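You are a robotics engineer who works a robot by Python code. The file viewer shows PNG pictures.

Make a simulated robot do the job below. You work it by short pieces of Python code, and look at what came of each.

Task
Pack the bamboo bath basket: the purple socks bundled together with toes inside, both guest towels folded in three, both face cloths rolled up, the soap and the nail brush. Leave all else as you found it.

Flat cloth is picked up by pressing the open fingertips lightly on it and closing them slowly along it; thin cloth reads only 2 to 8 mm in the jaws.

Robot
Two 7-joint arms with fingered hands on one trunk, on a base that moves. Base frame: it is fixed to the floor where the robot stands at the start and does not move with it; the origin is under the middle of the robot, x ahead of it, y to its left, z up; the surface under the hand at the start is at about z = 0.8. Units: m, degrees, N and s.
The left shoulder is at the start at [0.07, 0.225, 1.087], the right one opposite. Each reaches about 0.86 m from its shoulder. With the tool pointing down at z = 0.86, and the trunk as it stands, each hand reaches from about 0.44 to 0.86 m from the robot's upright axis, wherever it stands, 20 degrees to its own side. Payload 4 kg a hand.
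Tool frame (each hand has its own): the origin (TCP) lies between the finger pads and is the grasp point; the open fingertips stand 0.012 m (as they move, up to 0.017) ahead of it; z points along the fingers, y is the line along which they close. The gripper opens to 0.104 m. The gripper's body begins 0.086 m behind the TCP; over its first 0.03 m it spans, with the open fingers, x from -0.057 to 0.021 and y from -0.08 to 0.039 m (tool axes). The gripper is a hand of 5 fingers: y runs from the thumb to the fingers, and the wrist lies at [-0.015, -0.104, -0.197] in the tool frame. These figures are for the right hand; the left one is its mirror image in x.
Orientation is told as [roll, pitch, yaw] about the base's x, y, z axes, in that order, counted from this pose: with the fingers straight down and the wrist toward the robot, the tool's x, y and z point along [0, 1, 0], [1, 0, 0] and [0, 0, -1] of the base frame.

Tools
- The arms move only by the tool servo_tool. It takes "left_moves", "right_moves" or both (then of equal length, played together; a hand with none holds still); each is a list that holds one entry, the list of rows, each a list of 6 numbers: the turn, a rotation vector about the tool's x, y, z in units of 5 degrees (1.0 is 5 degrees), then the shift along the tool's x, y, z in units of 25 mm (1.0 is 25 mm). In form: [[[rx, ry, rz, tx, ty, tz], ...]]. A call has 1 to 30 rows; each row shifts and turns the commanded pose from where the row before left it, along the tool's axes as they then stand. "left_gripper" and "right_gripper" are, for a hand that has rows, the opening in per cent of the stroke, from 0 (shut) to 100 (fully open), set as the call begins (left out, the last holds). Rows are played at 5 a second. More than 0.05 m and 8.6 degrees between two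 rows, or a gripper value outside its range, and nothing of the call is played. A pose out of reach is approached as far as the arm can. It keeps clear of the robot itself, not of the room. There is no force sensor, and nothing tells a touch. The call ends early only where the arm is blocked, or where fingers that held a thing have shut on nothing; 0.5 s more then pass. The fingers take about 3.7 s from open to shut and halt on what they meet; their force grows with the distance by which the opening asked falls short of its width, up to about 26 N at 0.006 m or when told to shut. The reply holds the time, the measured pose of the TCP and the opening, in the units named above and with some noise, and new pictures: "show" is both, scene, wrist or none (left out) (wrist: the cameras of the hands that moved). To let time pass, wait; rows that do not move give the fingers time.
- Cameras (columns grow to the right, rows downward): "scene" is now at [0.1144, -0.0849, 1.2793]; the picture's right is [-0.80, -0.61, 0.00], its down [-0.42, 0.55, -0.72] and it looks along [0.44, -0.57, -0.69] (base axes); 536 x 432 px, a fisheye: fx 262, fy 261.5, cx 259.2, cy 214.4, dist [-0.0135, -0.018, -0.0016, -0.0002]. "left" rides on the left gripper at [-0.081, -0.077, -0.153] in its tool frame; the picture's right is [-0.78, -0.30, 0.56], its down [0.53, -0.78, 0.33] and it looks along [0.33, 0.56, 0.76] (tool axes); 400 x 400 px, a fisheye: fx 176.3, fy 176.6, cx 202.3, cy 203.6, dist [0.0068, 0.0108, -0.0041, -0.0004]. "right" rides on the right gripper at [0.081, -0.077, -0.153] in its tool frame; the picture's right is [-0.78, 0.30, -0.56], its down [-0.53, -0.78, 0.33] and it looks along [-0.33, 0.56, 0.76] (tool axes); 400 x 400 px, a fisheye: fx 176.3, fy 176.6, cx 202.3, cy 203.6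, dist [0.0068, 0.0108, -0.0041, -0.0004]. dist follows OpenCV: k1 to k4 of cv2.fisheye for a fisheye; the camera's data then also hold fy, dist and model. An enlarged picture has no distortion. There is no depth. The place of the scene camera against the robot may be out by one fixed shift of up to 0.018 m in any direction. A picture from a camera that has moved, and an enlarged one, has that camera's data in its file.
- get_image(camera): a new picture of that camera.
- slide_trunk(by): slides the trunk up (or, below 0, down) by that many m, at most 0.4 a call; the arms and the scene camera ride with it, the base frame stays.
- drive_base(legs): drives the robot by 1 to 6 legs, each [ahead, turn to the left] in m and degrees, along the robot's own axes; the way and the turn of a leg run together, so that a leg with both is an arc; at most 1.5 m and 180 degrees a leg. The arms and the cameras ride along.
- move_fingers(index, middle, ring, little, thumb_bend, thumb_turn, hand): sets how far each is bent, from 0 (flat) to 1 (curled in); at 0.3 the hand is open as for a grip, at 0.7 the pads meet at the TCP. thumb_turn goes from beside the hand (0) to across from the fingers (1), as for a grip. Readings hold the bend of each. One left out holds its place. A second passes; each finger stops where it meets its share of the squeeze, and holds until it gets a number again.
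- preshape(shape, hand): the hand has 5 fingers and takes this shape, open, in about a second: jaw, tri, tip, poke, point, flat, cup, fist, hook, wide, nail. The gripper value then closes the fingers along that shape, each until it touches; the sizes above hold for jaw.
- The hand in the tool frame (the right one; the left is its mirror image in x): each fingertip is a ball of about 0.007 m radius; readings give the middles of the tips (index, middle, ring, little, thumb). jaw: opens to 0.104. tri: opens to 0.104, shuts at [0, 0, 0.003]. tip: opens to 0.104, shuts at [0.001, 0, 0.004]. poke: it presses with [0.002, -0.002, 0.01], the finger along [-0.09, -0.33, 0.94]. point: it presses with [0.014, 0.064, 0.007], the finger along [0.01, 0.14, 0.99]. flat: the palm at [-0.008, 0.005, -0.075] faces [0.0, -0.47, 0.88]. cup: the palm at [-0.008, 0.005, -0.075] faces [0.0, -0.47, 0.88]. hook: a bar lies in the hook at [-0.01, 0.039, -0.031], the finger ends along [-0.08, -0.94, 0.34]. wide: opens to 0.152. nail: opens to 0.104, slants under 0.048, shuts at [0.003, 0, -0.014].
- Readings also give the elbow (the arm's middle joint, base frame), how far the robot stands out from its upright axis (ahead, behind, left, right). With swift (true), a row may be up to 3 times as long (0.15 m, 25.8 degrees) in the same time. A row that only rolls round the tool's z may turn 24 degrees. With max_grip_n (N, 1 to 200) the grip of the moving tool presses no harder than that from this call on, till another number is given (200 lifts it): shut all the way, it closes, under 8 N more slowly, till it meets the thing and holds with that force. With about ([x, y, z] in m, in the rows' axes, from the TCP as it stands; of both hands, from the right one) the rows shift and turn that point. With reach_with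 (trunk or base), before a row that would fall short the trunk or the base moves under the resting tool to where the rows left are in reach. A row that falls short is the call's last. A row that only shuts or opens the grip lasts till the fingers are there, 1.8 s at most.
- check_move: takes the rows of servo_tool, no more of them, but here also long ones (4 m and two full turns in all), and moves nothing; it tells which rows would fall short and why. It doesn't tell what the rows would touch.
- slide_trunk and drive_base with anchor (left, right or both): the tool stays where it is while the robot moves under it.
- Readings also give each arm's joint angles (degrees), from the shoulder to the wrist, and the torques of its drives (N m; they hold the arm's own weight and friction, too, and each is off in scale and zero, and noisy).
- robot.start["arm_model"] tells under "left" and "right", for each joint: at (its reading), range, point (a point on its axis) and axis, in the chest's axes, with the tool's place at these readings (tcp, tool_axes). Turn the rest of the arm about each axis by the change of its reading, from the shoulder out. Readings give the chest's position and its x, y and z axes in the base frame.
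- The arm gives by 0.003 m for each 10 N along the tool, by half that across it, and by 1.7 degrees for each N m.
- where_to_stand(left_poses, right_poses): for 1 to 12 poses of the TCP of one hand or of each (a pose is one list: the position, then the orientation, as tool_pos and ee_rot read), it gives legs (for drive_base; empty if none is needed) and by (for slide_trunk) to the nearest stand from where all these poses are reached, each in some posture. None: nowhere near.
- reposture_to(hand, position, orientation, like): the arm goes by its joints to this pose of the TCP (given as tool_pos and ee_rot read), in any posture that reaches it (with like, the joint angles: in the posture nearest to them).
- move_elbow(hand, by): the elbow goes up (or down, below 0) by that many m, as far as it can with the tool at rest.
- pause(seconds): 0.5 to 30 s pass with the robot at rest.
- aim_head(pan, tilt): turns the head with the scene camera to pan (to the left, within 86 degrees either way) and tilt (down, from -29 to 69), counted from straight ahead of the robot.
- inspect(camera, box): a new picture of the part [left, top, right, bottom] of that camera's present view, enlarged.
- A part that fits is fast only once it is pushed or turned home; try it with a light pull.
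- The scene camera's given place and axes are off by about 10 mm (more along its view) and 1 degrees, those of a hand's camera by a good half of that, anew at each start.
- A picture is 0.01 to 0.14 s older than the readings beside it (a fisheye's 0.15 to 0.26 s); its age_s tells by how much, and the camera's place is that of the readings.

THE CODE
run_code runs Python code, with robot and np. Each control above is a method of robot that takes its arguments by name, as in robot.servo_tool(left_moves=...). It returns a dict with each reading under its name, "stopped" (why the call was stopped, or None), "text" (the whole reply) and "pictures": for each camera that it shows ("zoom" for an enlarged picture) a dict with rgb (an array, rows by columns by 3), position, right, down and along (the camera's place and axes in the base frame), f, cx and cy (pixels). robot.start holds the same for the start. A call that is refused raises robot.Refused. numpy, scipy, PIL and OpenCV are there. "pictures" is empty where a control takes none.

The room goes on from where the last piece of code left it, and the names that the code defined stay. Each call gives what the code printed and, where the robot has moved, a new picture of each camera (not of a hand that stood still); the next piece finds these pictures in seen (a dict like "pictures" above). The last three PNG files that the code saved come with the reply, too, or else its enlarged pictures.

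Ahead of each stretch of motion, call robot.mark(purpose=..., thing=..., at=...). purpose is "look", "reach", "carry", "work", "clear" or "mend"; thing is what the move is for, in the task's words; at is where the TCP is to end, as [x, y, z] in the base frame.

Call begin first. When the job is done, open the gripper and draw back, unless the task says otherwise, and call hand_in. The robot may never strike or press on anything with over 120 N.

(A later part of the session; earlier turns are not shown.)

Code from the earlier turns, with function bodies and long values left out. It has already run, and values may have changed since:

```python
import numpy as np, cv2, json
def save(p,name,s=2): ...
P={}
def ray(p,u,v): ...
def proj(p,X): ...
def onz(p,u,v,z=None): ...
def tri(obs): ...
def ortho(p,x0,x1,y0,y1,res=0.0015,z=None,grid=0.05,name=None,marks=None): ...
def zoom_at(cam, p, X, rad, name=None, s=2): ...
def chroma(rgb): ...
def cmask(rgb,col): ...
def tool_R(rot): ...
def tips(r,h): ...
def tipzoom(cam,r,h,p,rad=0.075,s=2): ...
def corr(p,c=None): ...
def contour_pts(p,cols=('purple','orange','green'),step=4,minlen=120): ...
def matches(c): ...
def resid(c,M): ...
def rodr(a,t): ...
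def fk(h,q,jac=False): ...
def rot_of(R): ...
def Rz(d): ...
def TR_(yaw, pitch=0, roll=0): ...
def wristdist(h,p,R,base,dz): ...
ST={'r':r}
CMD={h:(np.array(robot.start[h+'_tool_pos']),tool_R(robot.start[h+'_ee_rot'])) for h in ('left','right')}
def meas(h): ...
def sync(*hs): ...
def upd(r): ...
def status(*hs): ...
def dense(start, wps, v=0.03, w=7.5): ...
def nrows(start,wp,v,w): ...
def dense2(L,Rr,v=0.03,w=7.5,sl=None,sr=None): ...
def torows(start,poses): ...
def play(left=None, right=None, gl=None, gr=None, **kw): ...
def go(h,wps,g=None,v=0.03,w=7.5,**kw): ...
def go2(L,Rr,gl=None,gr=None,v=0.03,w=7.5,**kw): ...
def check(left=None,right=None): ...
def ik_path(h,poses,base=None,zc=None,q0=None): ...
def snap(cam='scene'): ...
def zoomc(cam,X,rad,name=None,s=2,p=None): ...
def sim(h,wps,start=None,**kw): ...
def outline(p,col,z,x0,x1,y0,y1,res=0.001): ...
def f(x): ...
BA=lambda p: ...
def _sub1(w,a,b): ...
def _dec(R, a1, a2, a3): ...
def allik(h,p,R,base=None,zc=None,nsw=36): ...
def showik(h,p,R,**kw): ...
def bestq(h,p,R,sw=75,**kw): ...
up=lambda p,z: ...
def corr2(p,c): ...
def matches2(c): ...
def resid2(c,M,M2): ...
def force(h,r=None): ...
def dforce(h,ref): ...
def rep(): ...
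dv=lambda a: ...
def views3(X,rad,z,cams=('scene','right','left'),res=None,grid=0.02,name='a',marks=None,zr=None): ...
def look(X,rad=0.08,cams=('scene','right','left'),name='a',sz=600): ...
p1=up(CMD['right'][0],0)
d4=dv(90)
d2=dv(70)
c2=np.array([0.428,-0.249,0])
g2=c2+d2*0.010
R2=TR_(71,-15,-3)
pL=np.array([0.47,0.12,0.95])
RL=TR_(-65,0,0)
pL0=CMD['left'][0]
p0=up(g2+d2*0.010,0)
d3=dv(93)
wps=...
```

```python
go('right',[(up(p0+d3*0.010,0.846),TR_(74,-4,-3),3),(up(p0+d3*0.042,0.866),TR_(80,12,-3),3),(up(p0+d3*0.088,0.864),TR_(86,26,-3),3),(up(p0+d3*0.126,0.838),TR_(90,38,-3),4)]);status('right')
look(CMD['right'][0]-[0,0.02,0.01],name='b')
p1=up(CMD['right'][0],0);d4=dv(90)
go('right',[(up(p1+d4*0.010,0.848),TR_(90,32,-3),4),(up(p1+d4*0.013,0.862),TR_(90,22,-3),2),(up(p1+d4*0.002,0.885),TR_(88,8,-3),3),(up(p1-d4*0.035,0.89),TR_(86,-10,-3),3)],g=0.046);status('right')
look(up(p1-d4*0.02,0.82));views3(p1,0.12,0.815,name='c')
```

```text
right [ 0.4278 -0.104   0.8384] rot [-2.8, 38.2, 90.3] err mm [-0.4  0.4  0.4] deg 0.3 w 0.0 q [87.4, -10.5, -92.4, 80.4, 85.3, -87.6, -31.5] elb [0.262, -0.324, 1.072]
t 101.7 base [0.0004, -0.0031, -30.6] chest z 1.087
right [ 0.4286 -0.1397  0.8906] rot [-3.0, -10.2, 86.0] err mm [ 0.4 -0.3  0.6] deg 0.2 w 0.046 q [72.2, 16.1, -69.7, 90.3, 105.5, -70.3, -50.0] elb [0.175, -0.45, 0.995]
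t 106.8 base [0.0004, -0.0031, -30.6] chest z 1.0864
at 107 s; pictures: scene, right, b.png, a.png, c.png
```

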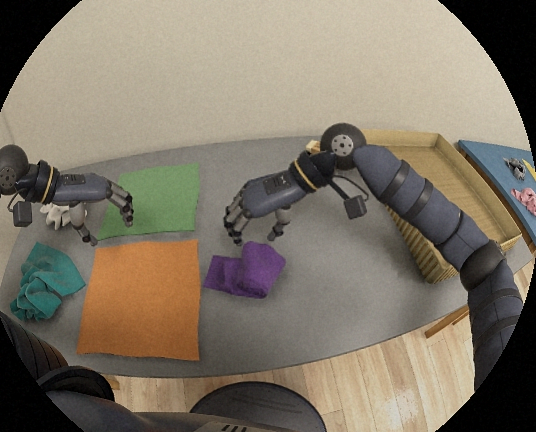

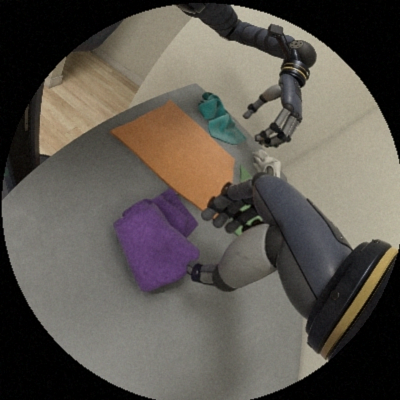

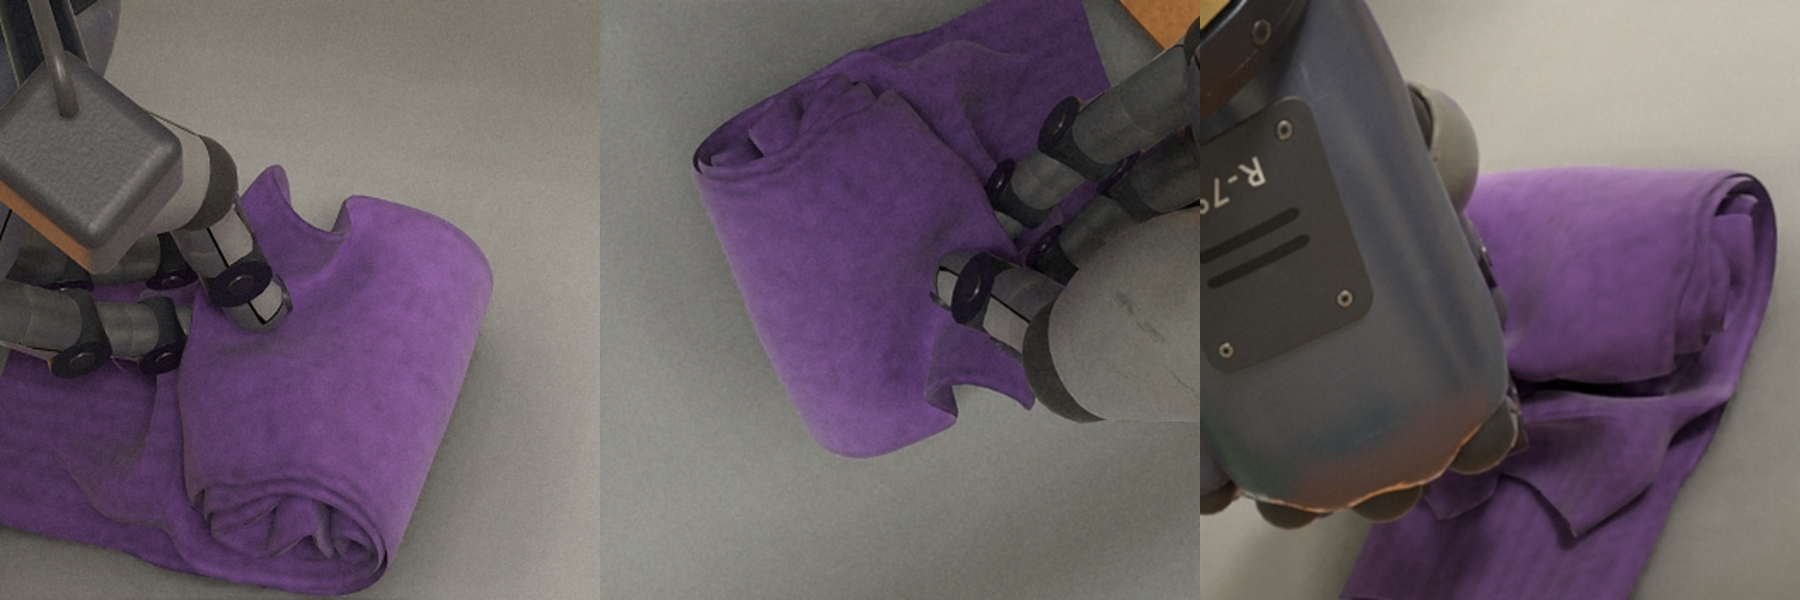

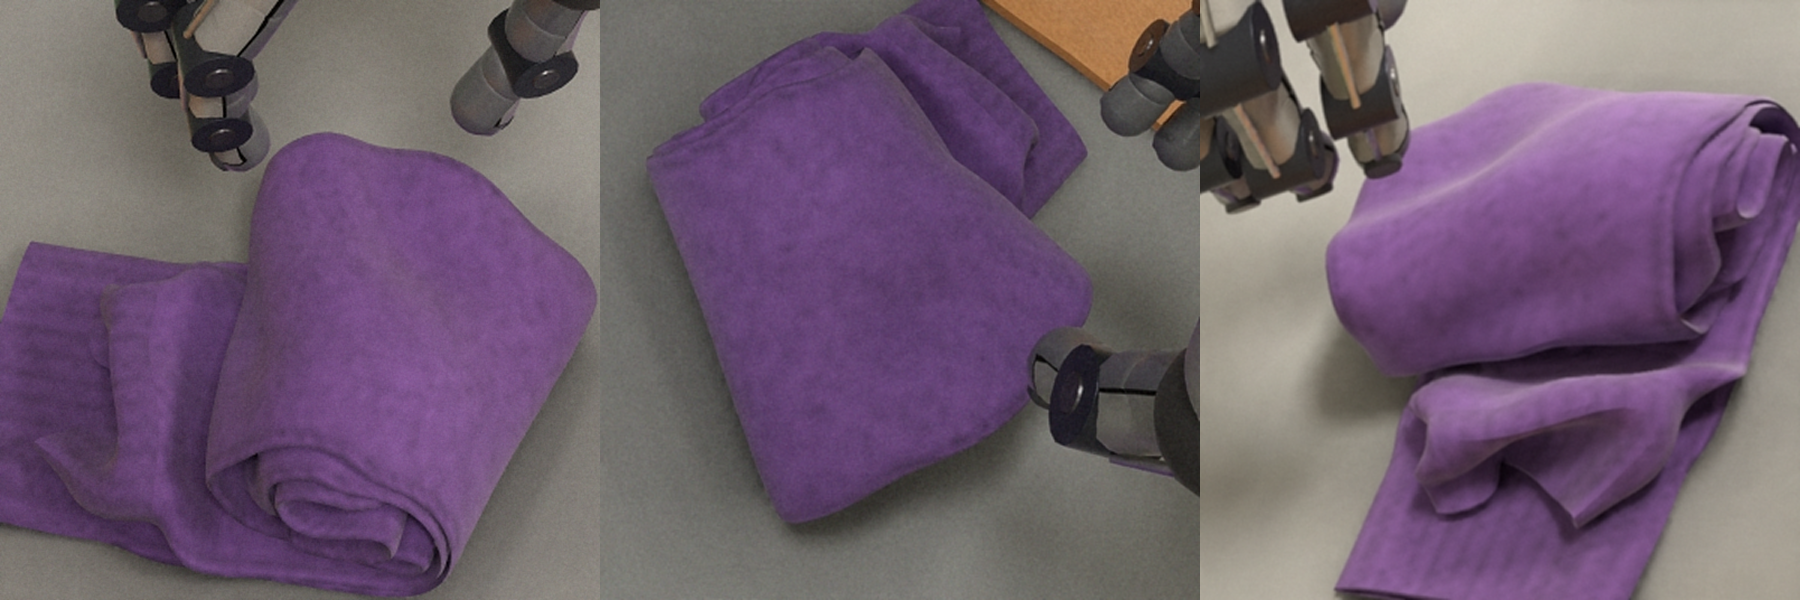

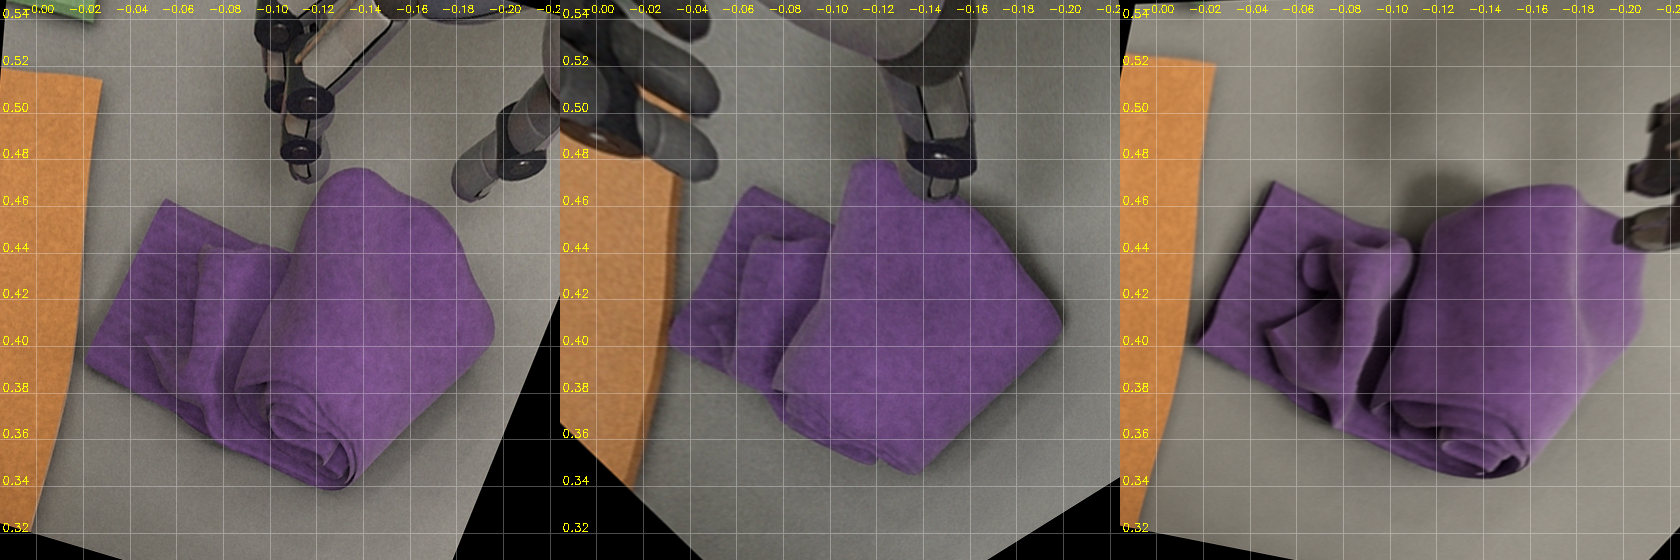

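```python
d2=dv(50);c2=np.array([0.381,-0.168,0]);g2=c2+d2*0.011;R2=TR_(52,-18,-3)
robot.mark(purpose='reach',thing='roll of the purple socks',at=[*g2[:2],0.822])
go('right',[(up(g2+d2*0.003,0.866),R2,5),(up(g2,0.836),R2,2),(up(g2,0.8215),R2,3)],g=0.045);status('right');print(tips(ST['r'],'right'))
robot.mark(purpose='work',thing='purple socks (roll)',at=[*(g2+d2*0.01)[:2],0.822])
go('right',[(up(g2+d2*0.008,0.822),R2,9),(up(g2+d2*0.008,0.822),R2,1)],g=0);status('right');print(ST['r']['right_fingertips'])
look(up(g2+d2*0.02,0.815),name='b')
p0=up(g2+d2*0.008-dv(70)*0.08,0)
go('right',[(up(p0+dv(70)*0.06,0.83),TR_(53,-17,-3),2),(up(p0,0.832),TR_(54,-15,-3),4)]);status('right')
look(up(p0+d2*0.04,0.815),rad=0.09);views3(p0+d2*0.04,0.12,0.815,name='c')
```

```text
right [ 0.3884 -0.16    0.8225] rot [-3.2, -18.3, 52.1] err mm [ 0.3 -0.4  1. ] deg 0.4 w 0.046 q [59.7, 35.0, -76.4, 117.1, 68.4, -41.5, -6.5] elb [0.069, -0.504, 0.949]
t 109.2 base [0.0003, -0.0031, -30.6] chest z 1.0866
[[ 0.4022 -0.1334  0.8283]
 [ 0.4153 -0.1432  0.8283]
 [ 0.428  -0.1548  0.8334]
 [ 0.4376 -0.1645  0.846 ]
 [ 0.3705 -0.1825  0.8098]]
right [ 0.3929 -0.154   0.8253] rot [-3.4, -18.4, 52.2] err mm [-0.3 -0.6  3.3] deg 0.6 w 0.0035 q [60.0, 33.6, -76.3, 116.5, 67.7, -41.9, -5.7] elb [0.076, -0.5, 0.948]
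t 113.3 base [0.0003, -0.0031, -30.6] chest z 1.0866
[[0.0046, 0.0126, 0.0042], [-0.0106, 0.0101, 0.0052], [-0.0273, 0.0049, 0.0011], [-0.0415, 0.0064, -0.0124], [-0.0009, -0.0074, 0.0015]]
right [ 0.3659 -0.2288  0.8327] rot [-2.8, -15.1, 54.4] err mm [ 0.  -0.2  0.7] deg 0.5 w 0.0031 q [62.0, 44.8, -73.7, 116.8, 86.3, -44.8, -23.1] elb [0.025, -0.53, 0.975]
t 115.6 base [0.0004, -0.0031, -30.6] chest z 1.0865
at 117 s; pictures: scene, right, b.png, a.png, c.png
```

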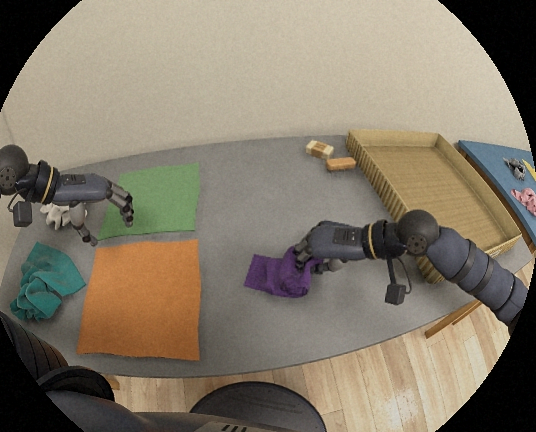

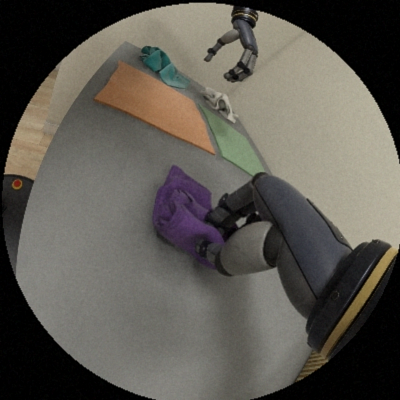

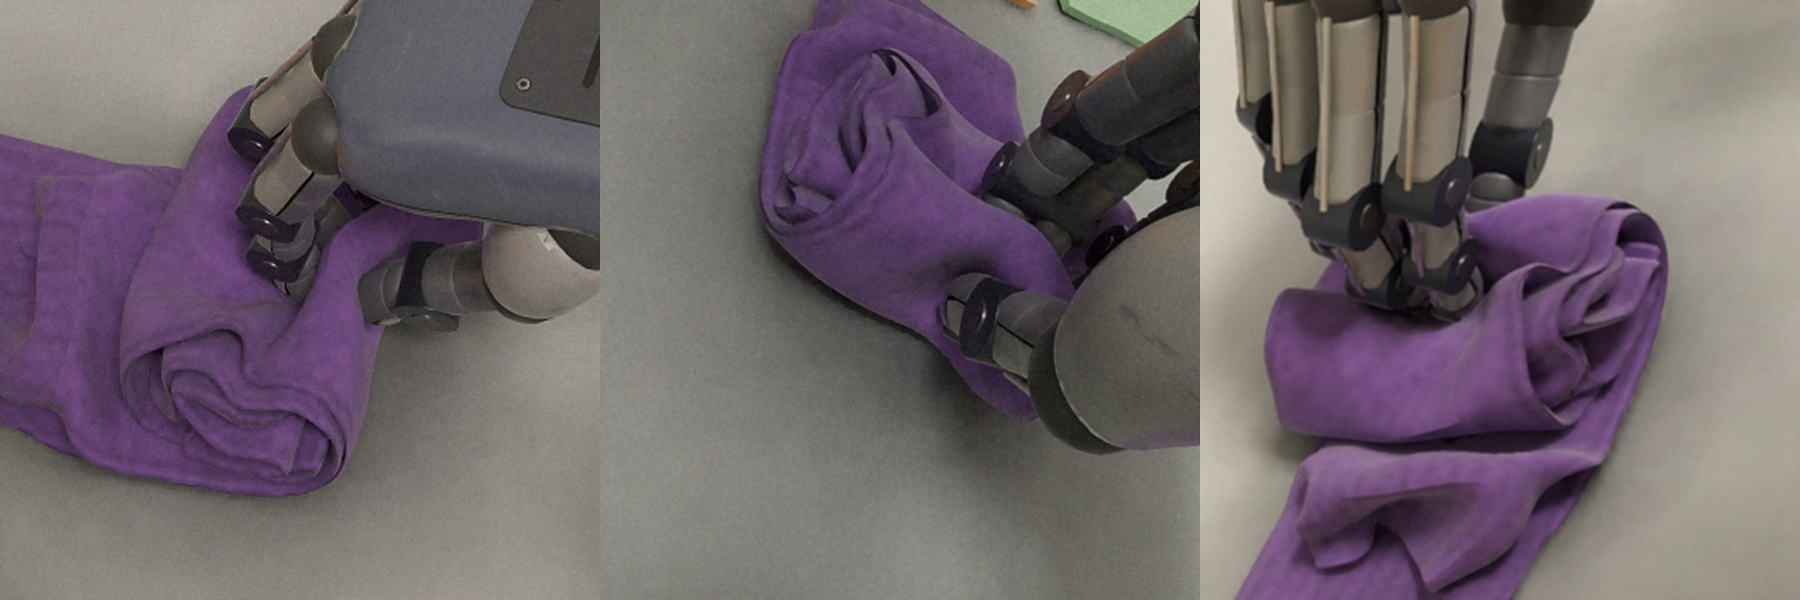

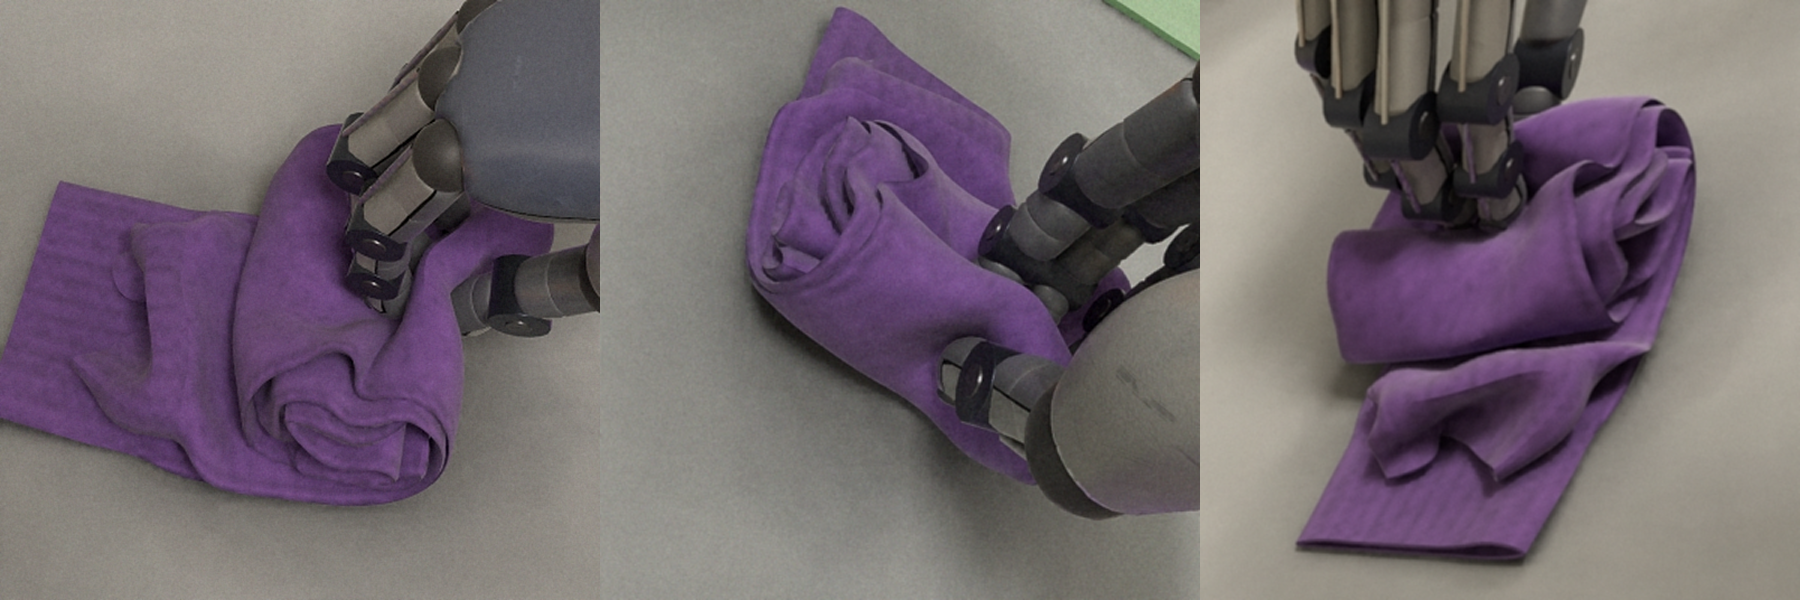

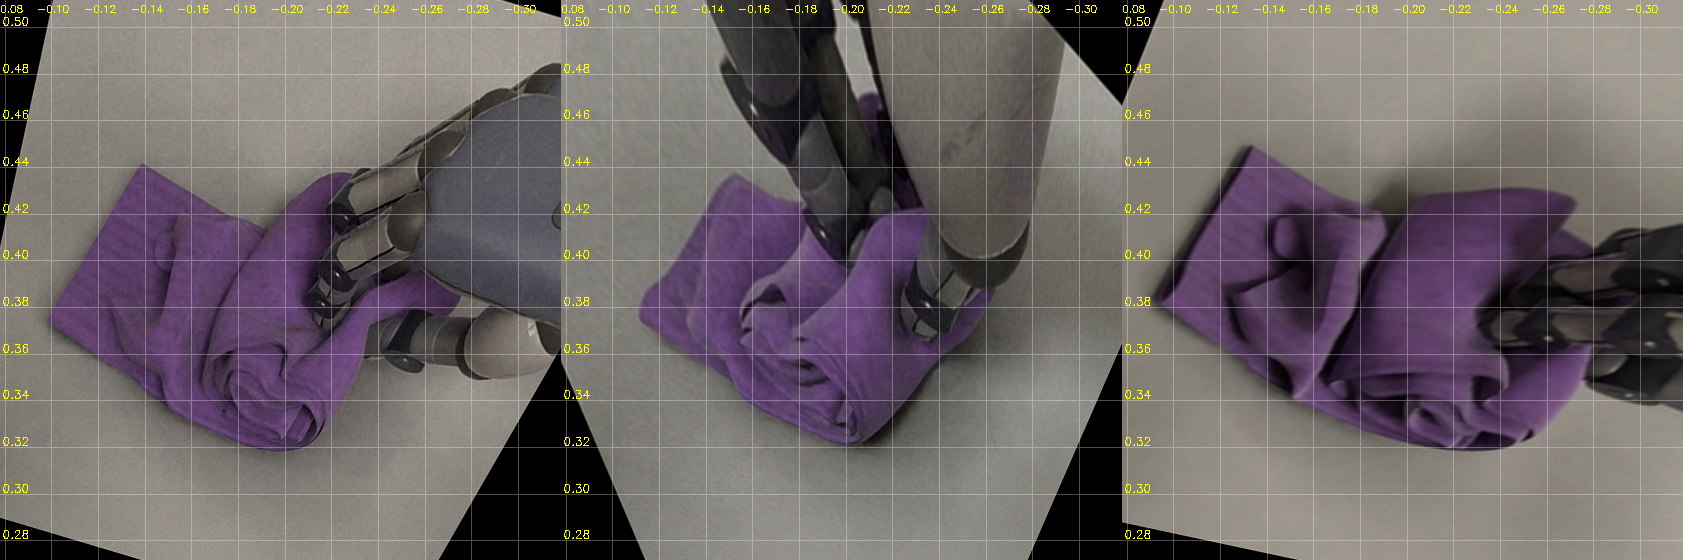

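```python
status()
p0=up(CMD['right'][0],0);d3=dv(66)
robot.mark(purpose='work',thing='purple socks (last turn of the roll)',at=[*(p0+d3*0.13)[:2],0.84])
go('right',[(up(p0+d3*0.012,0.856),TR_(55,-4,-3),3),(up(p0+d3*0.045,0.876),TR_(58,12,-3),3),(up(p0+d3*0.092,0.873),TR_(60,28,-3),3),(up(p0+d3*0.135,0.842),TR_(62,44,-3),4)]);status('right')
look(CMD['right'][0]-d3*0.025-[0,0,0.015],name='b')
```

```text
left [0.4699 0.1193 0.9486] rot [0.0, -0.1, -65.0] err mm [-0.1 -0.7 -1.4] deg 0.1 w 0.0593 q [90.1, 107.4, -76.4, 135.9, 103.4, -62.5, -5.7] elb [0.269, 0.475, 1.091]
right [ 0.3659 -0.2288  0.8327] rot [-2.8, -15.1, 54.4] err mm [ 0.  -0.2  0.7] deg 0.5 w 0.0031 q [62.0, 44.8, -73.7, 116.8, 86.3, -44.8, -23.1] elb [0.025, -0.53, 0.975]
t 115.6 base [0.0004, -0.0031, -30.6] chest z 1.0865
right [ 0.4211 -0.1046  0.8426] rot [-2.7, 44.2, 62.4] err mm [0.3 0.7 0.6] deg 0.4 w 0.0027 q [88.0, -14.7, -93.2, 72.6, 86.1, -93.7, -7.4] elb [0.269, -0.3, 1.075]
t 120.1 base [0.0004, -0.0031, -30.6] chest z 1.0868
at 120 s; pictures: scene, right, b.png
```

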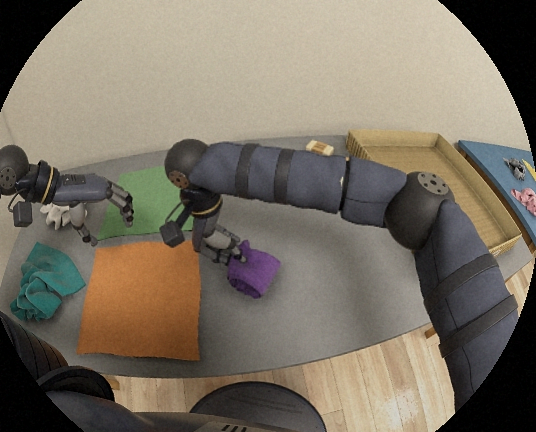

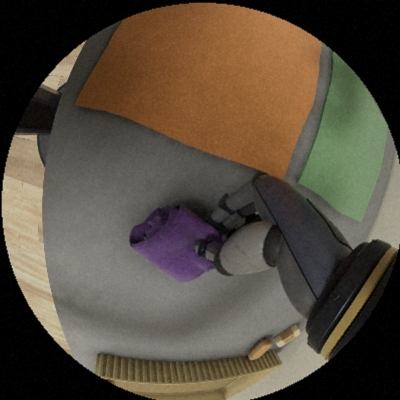

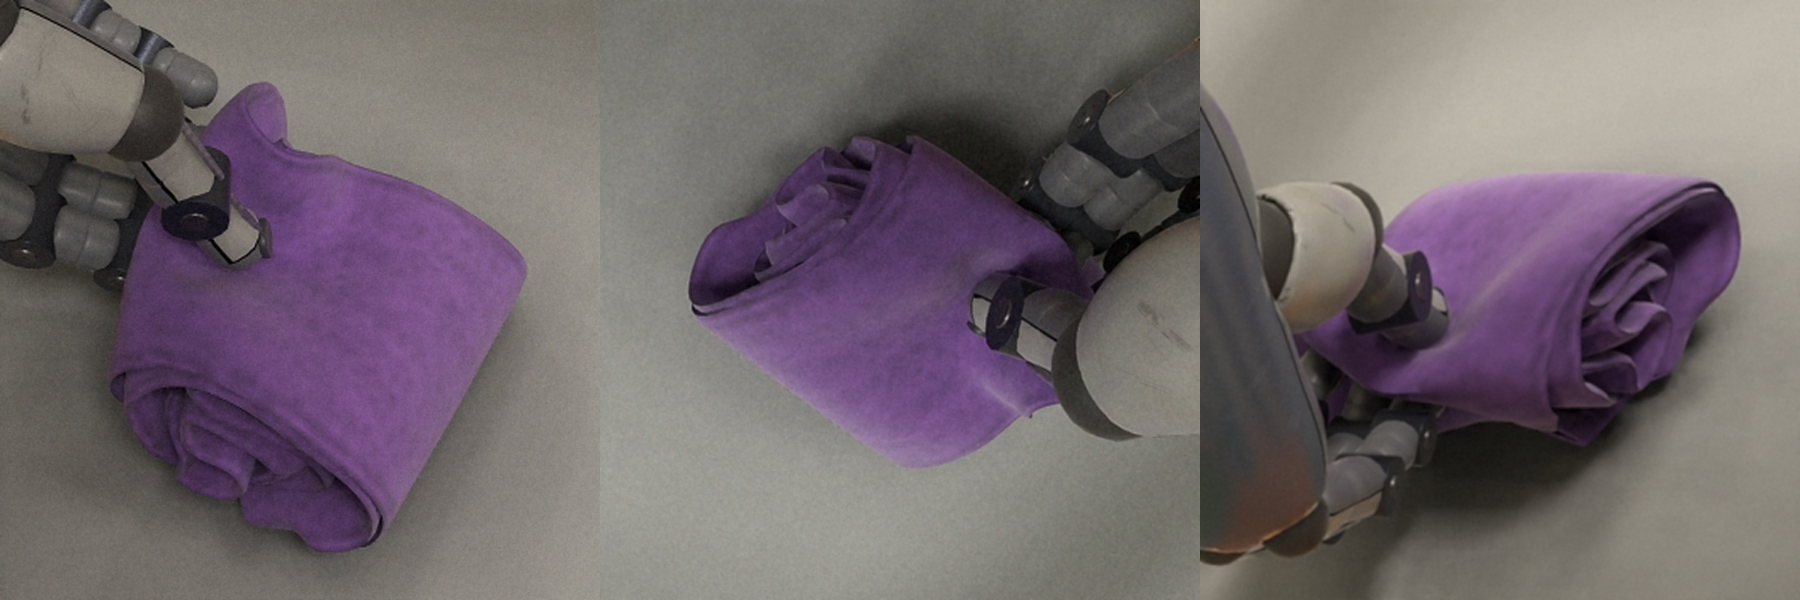

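```python
p1=up(CMD['right'][0],0);d4=dv(62)
go('right',[(up(p1,0.832),TR_(62,42,-3),2)])
robot.mark(purpose='clear',thing='bundle of purple socks',at=[*(p1-d4*0.03)[:2],0.885])
go('right',[(up(p1+d4*0.012,0.842),TR_(62,36,-3),4),(up(p1+d4*0.018,0.858),TR_(62,26,-3),2),(up(p1+d4*0.002,0.882),TR_(62,12,-3),3),(up(p1-d4*0.03,0.885),TR_(62,0,-3),3)],g=0.095);status('right')
look(up(p1-d4*0.03,0.82));views3(p1-d4*0.03,0.1,0.82,name='c')
```

```text
right [ 0.4062 -0.1317  0.8858] rot [-3.0, -0.2, 62.2] err mm [-0.5  0.1  0.8] deg 0.3 w 0.0936 q [77.5, 18.7, -76.8, 106.4, 83.4, -64.7, -8.6] elb [0.17, -0.464, 1.022]
t 124.3 base [0.0004, -0.0031, -30.6] chest z 1.0864
at 124 s; pictures: scene, right, a.png, c.png
```

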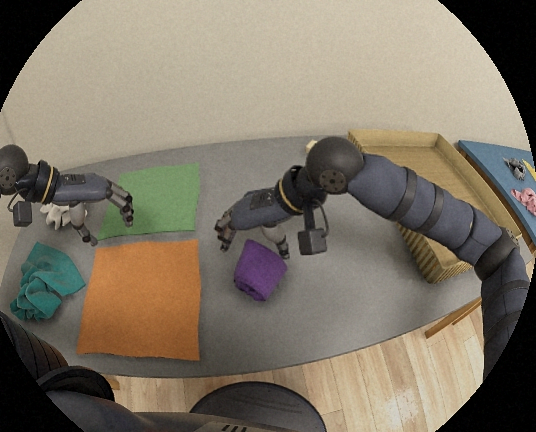

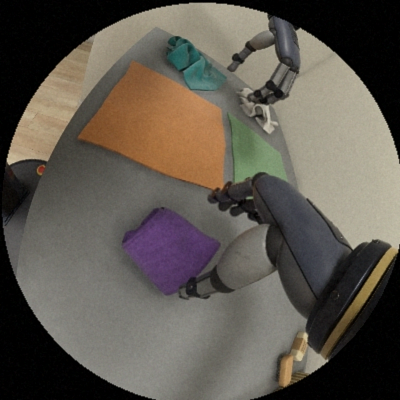

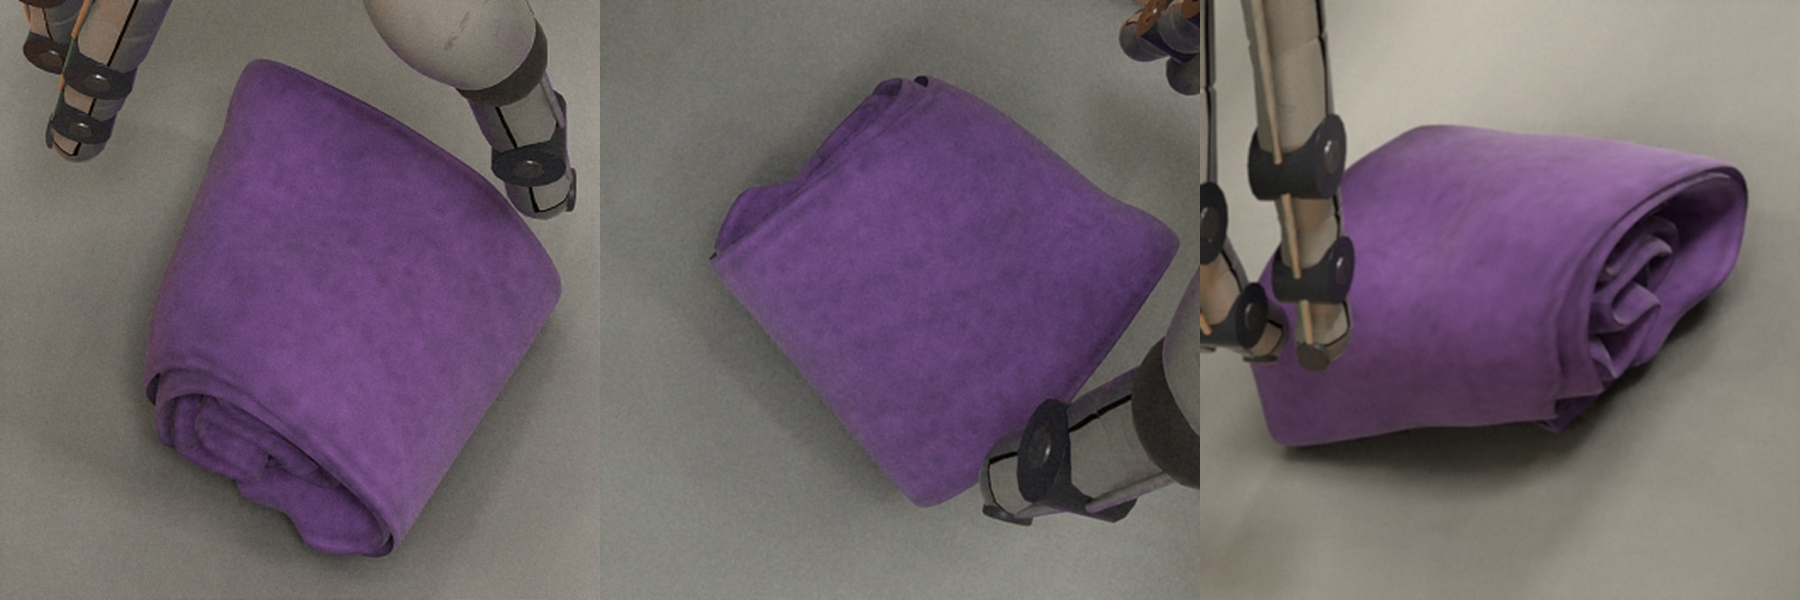

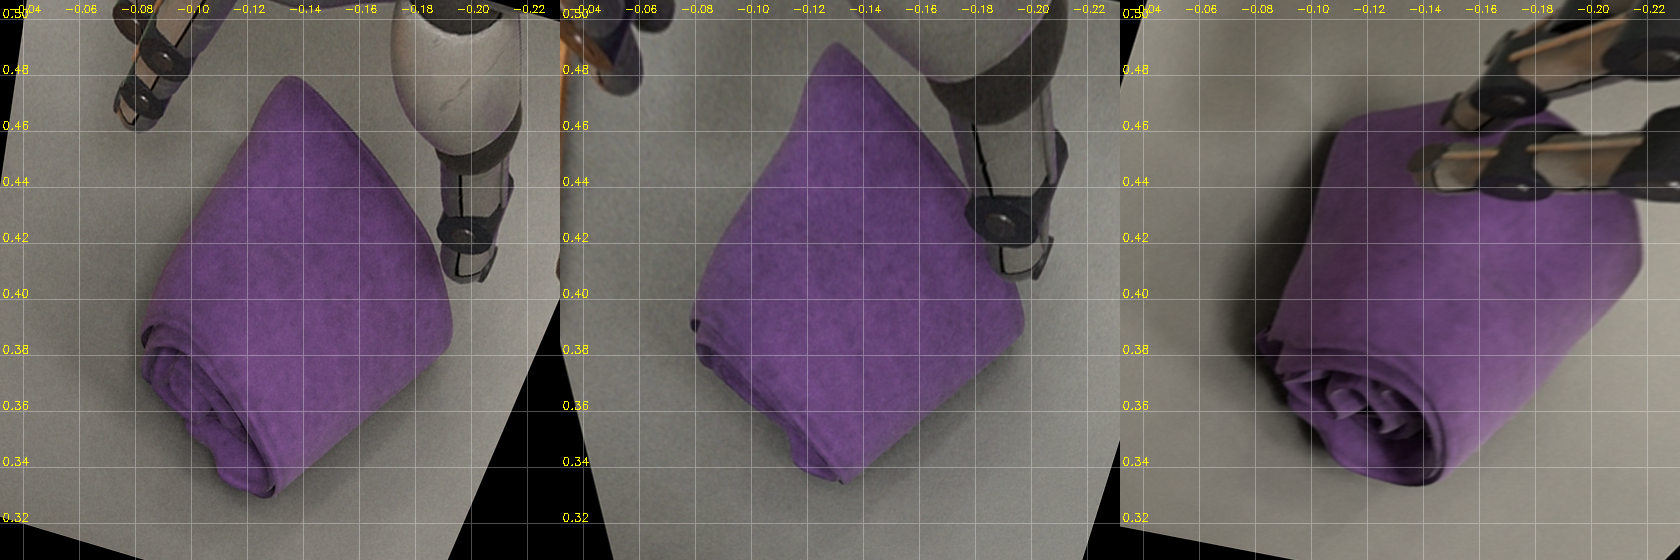

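```python
TA=-7.6
def W(u,v,z=0.): 
    q=Rz(TA)@np.array([u,v,0.]);return np.array([q[0],q[1],z])
def UV(p): return (Rz(-TA)@np.array([p[0],p[1],0.]))[:2]
for nm,obs in {'far-left':[(P['s0'],367/2,294/2),(P['l0'],696/2,183/2),(P['s1'],963/2,383/2),(P['r0'],483/2,264/2)],
 'near-left':[(P['s0'],640/2,455/2),(P['r0'],271/2,628/2)],
 'near-right':[(P['s0'],779/2,320/2),(P['r0'],576/2,724/2)]}.items():
    X,e=tri([(corr(p),u,v) for p,u,v in obs]);print(nm,X,UV(X),e)
def orthoT(p,u0,u1,v0,v1,res=0.001,z=0.802,grid=0.05,name=None,marks=None):
    q=dict(p);Rb=Rz(-TA)
    for k in ('position','right','down','along'): q[k]=Rb@p[k]
    return ortho(q,u0,u1,v0,v1,res=res,z=z,grid=grid,name=name,marks=marks)
pb=corr(snap())
orthoT(pb,0.2,0.95,-1.05,-0.3,z=0.875,name='a');orthoT(corr(P['r0']),0.2,0.95,-1.05,-0.3,z=0.875,name='b');orthoT(corr(P['s0']),0.2,0.95,-1.05,-0.3,z=0.875,name='c');
```

```text
far-left [ 0.791  -0.5746  0.87  ] [ 0.8601 -0.4649] [array([ 0.7, -0.4]), array([-0.5,  1.4]), array([-0.1, -0.3]), array([ 0.9, -0.3])]
near-left [ 0.2407 -0.4959  0.8706] [ 0.3042 -0.4598] [array([ 1.7, -0.3]), array([-0.7, -2.5])]
near-right [ 0.18   -0.9321  0.8755] [ 0.3017 -0.9001] [array([ 0.4, -1.4]), array([-1.8, -0.2])]
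at 124 s; pictures: a.png, b.png, c.png
```

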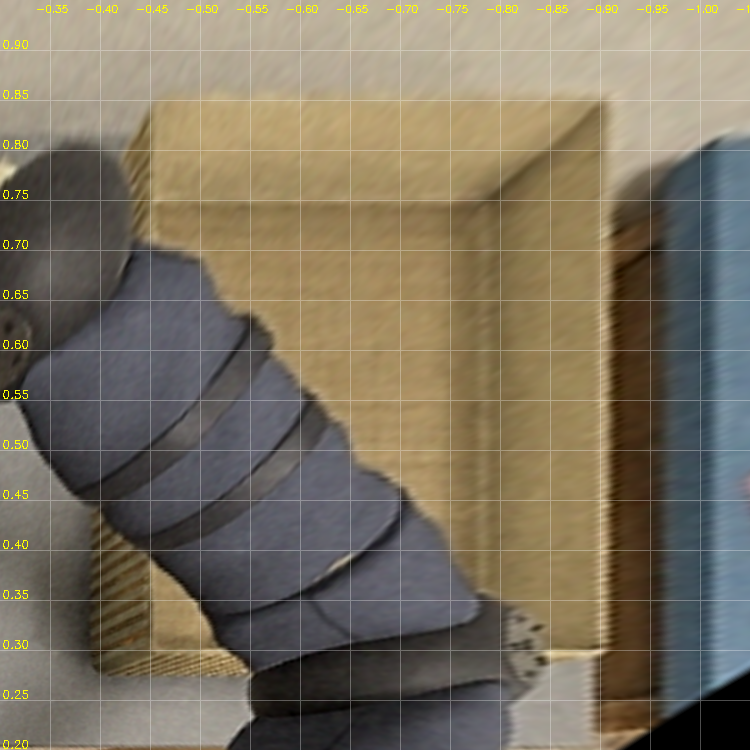

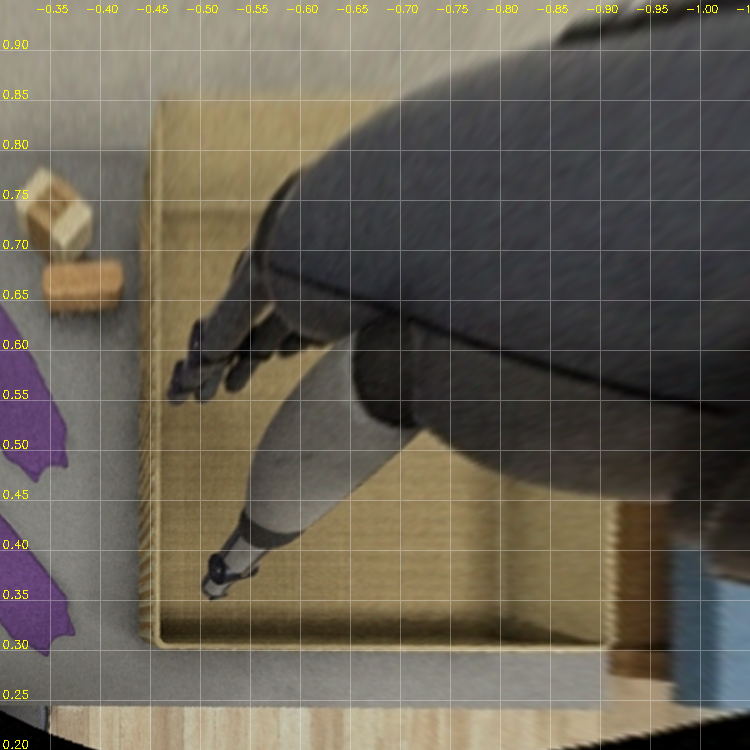

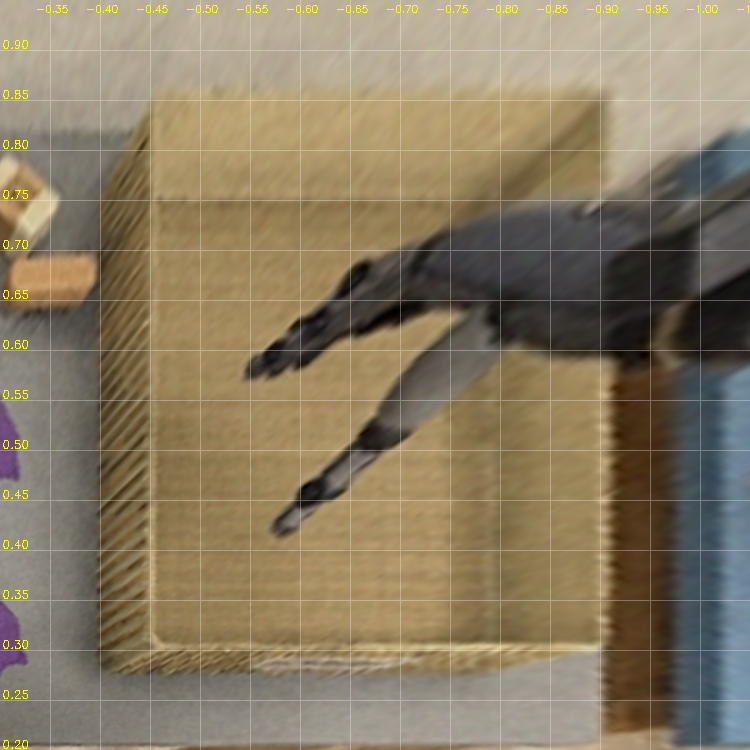

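```python
gb=np.array([0.392,-0.134,0]);Rb=TR_(52,-2,-3)
tb=W(0.39,-0.82);Rtb=TR_(-80,-6,-3)
robot.mark(purpose='reach',thing='bundle of purple socks',at=[*gb[:2],0.815])
go('right',[(up(gb,0.86),Rb,3),(up(gb,0.825),Rb,3),(up(gb,0.8145),Rb,2)],g=0.104);status('right');print(tips(ST['r'],'right'))
robot.mark(purpose='work',thing='bundle of purple socks (grip)',at=[*gb[:2],0.815])
go('right',[(up(gb,0.8145),Rb,13)],g=0.034);status('right')
look(up(gb,0.825),name='b')
path=[(up(gb,0.85),Rb),(up(gb+[0,-0.05,0],0.93),TR_(40,-2,-3)),(np.array([0.40,-0.45,0.96]),TR_(-15,-4,-3)),(np.array([0.33,-0.72,0.95]),TR_(-62,-6,-3)),(up(tb,0.90),Rtb),(up(tb,0.825),Rtb)]
check(None,path)
```

```text
right [ 0.3918 -0.1344  0.8152] rot [-3.0, -2.1, 52.2] err mm [-0.2 -0.4  0.7] deg 0.2 w 0.0979 q [70.0, 23.0, -82.9, 112.6, 66.2, -57.4, 5.3] elb [0.142, -0.474, 0.982]
t 126.4 base [0.0004, -0.0031, -30.6] chest z 1.0866
[[ 0.4224 -0.0855  0.8133]
 [ 0.4363 -0.0939  0.814 ]
 [ 0.4503 -0.1034  0.8191]
 [ 0.4591 -0.1153  0.8381]
 [ 0.3559 -0.1815  0.8109]]
right [ 0.392  -0.1342  0.8151] rot [-3.0, -2.1, 52.2] err mm [ 0.  -0.2  0.6] deg 0.2 w 0.0207 q [70.0, 22.9, -82.9, 112.5, 66.2, -57.4, 5.4] elb [0.143, -0.474, 0.982]
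t 130.6 base [0.0004, -0.0031, -30.6] chest z 1.0866
every row is in reach
right fingertips at the last pose, as now bent (base frame): [[0.289, -0.88, 0.823], [0.272, -0.883, 0.823], [0.255, -0.882, 0.826], [0.241, -0.884, 0.84], [0.277, -0.847, 0.82]]
at 131 s; pictures: scene, right, b.png
```

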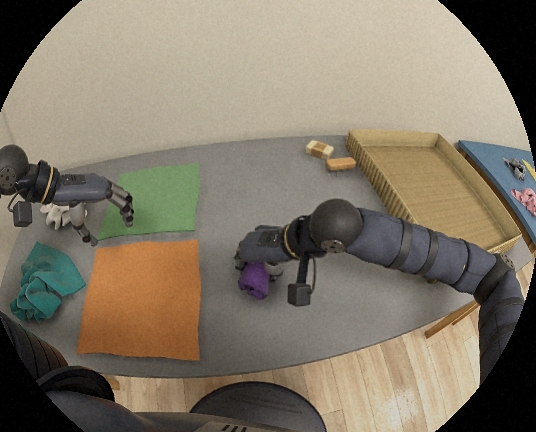

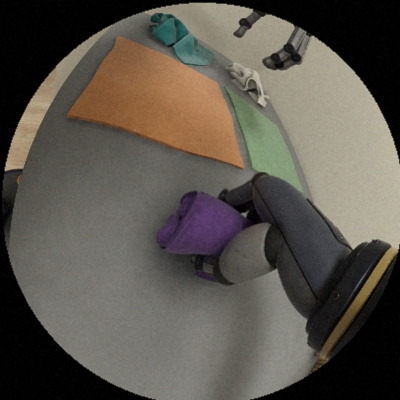

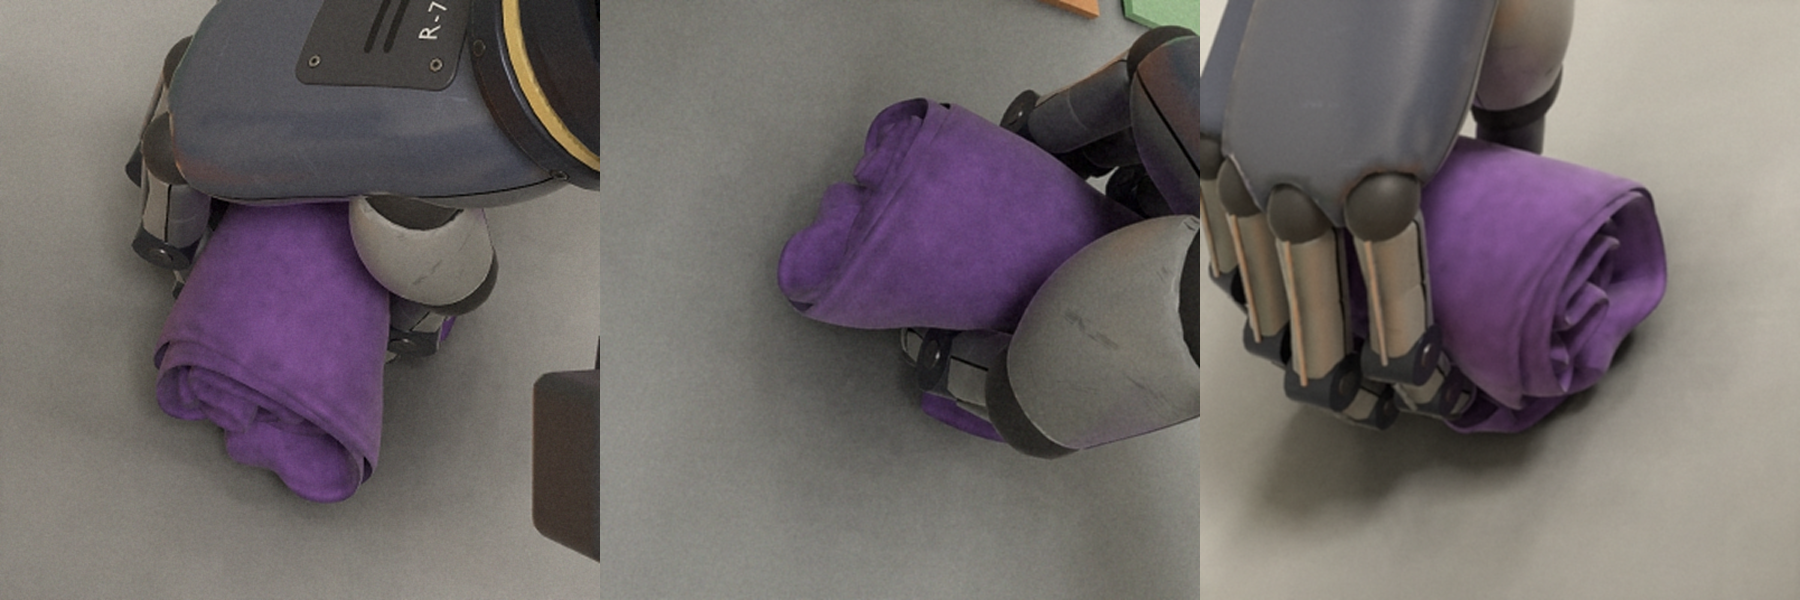

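```python
robot.mark(purpose='carry',thing='bundle of purple socks',at=[*tb[:2],0.825])
go('right',path[:2],v=0.025);status('right')
look(CMD['right'][0]+[0,0,0.0],name='b')
```

```text
right [ 0.3921 -0.1842  0.9306] rot [-2.7, -2.0, 40.2] err mm [ 0.1 -0.2  0.6] deg 0.4 w 0.0203 q [81.3, 28.5, -73.5, 117.3, 75.2, -67.6, 16.9] elb [0.13, -0.501, 1.048]
t 132.4 base [0.0004, -0.0031, -30.6] chest z 1.0873
at 133 s; pictures: scene, right, b.png
```

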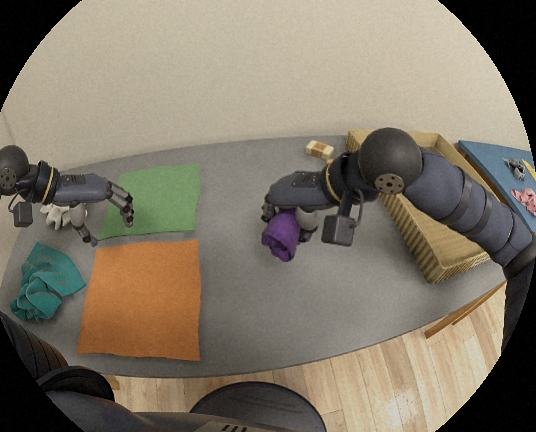

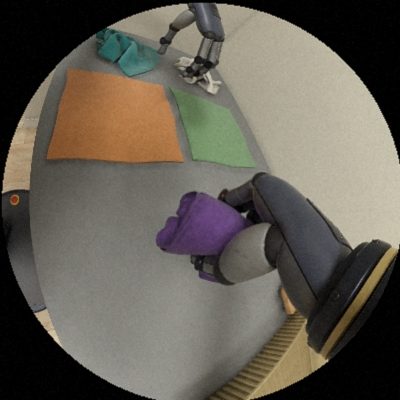

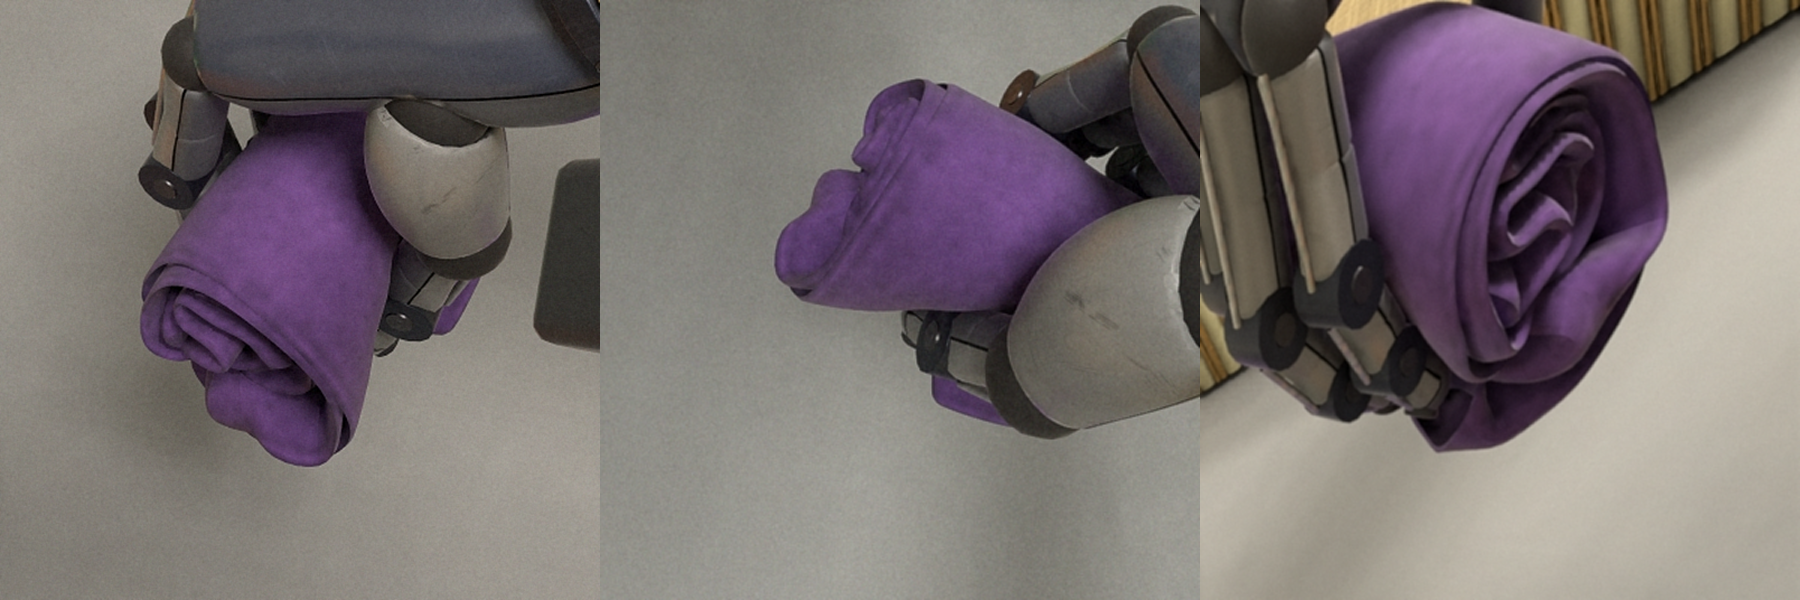

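```python
go('right',path[2:5],v=0.04,w=7.5);status('right')
go('right',[(up(tb,0.84),Rtb,3),(up(tb,0.824),Rtb,3)]);status('right');print(tips(ST['r'],'right'))
look(up(tb,0.83),rad=0.12,cams=('scene','right'),name='b')
```

```text
right [ 0.2805 -0.8656  0.8993] rot [-3.0, -5.8, -79.7] err mm [ 2.4 -1.2 -0.7] deg 0.4 w 0.0203 q [82.0, 51.4, -72.3, 48.7, 45.0, -67.6, 49.7] elb [0.01, -0.553, 1.062]
t 137.6 base [0.0004, -0.0031, -30.6] chest z 1.0863
right [ 0.2806 -0.8648  0.8239] rot [-3.0, -6.0, -79.7] err mm [ 2.5 -0.4 -0.1] deg 0.3 w 0.0203 q [74.0, 50.0, -71.9, 46.6, 43.0, -60.3, 54.2] elb [0.012, -0.548, 1.03]
t 139.4 base [0.0004, -0.0031, -30.6] chest z 1.0863
[[ 0.2887 -0.8791  0.822 ]
 [ 0.2728 -0.8835  0.8216]
 [ 0.2553 -0.8806  0.8249]
 [ 0.2416 -0.883   0.8394]
 [ 0.2771 -0.8466  0.8185]]
at 141 s; pictures: scene, right, b.png
```

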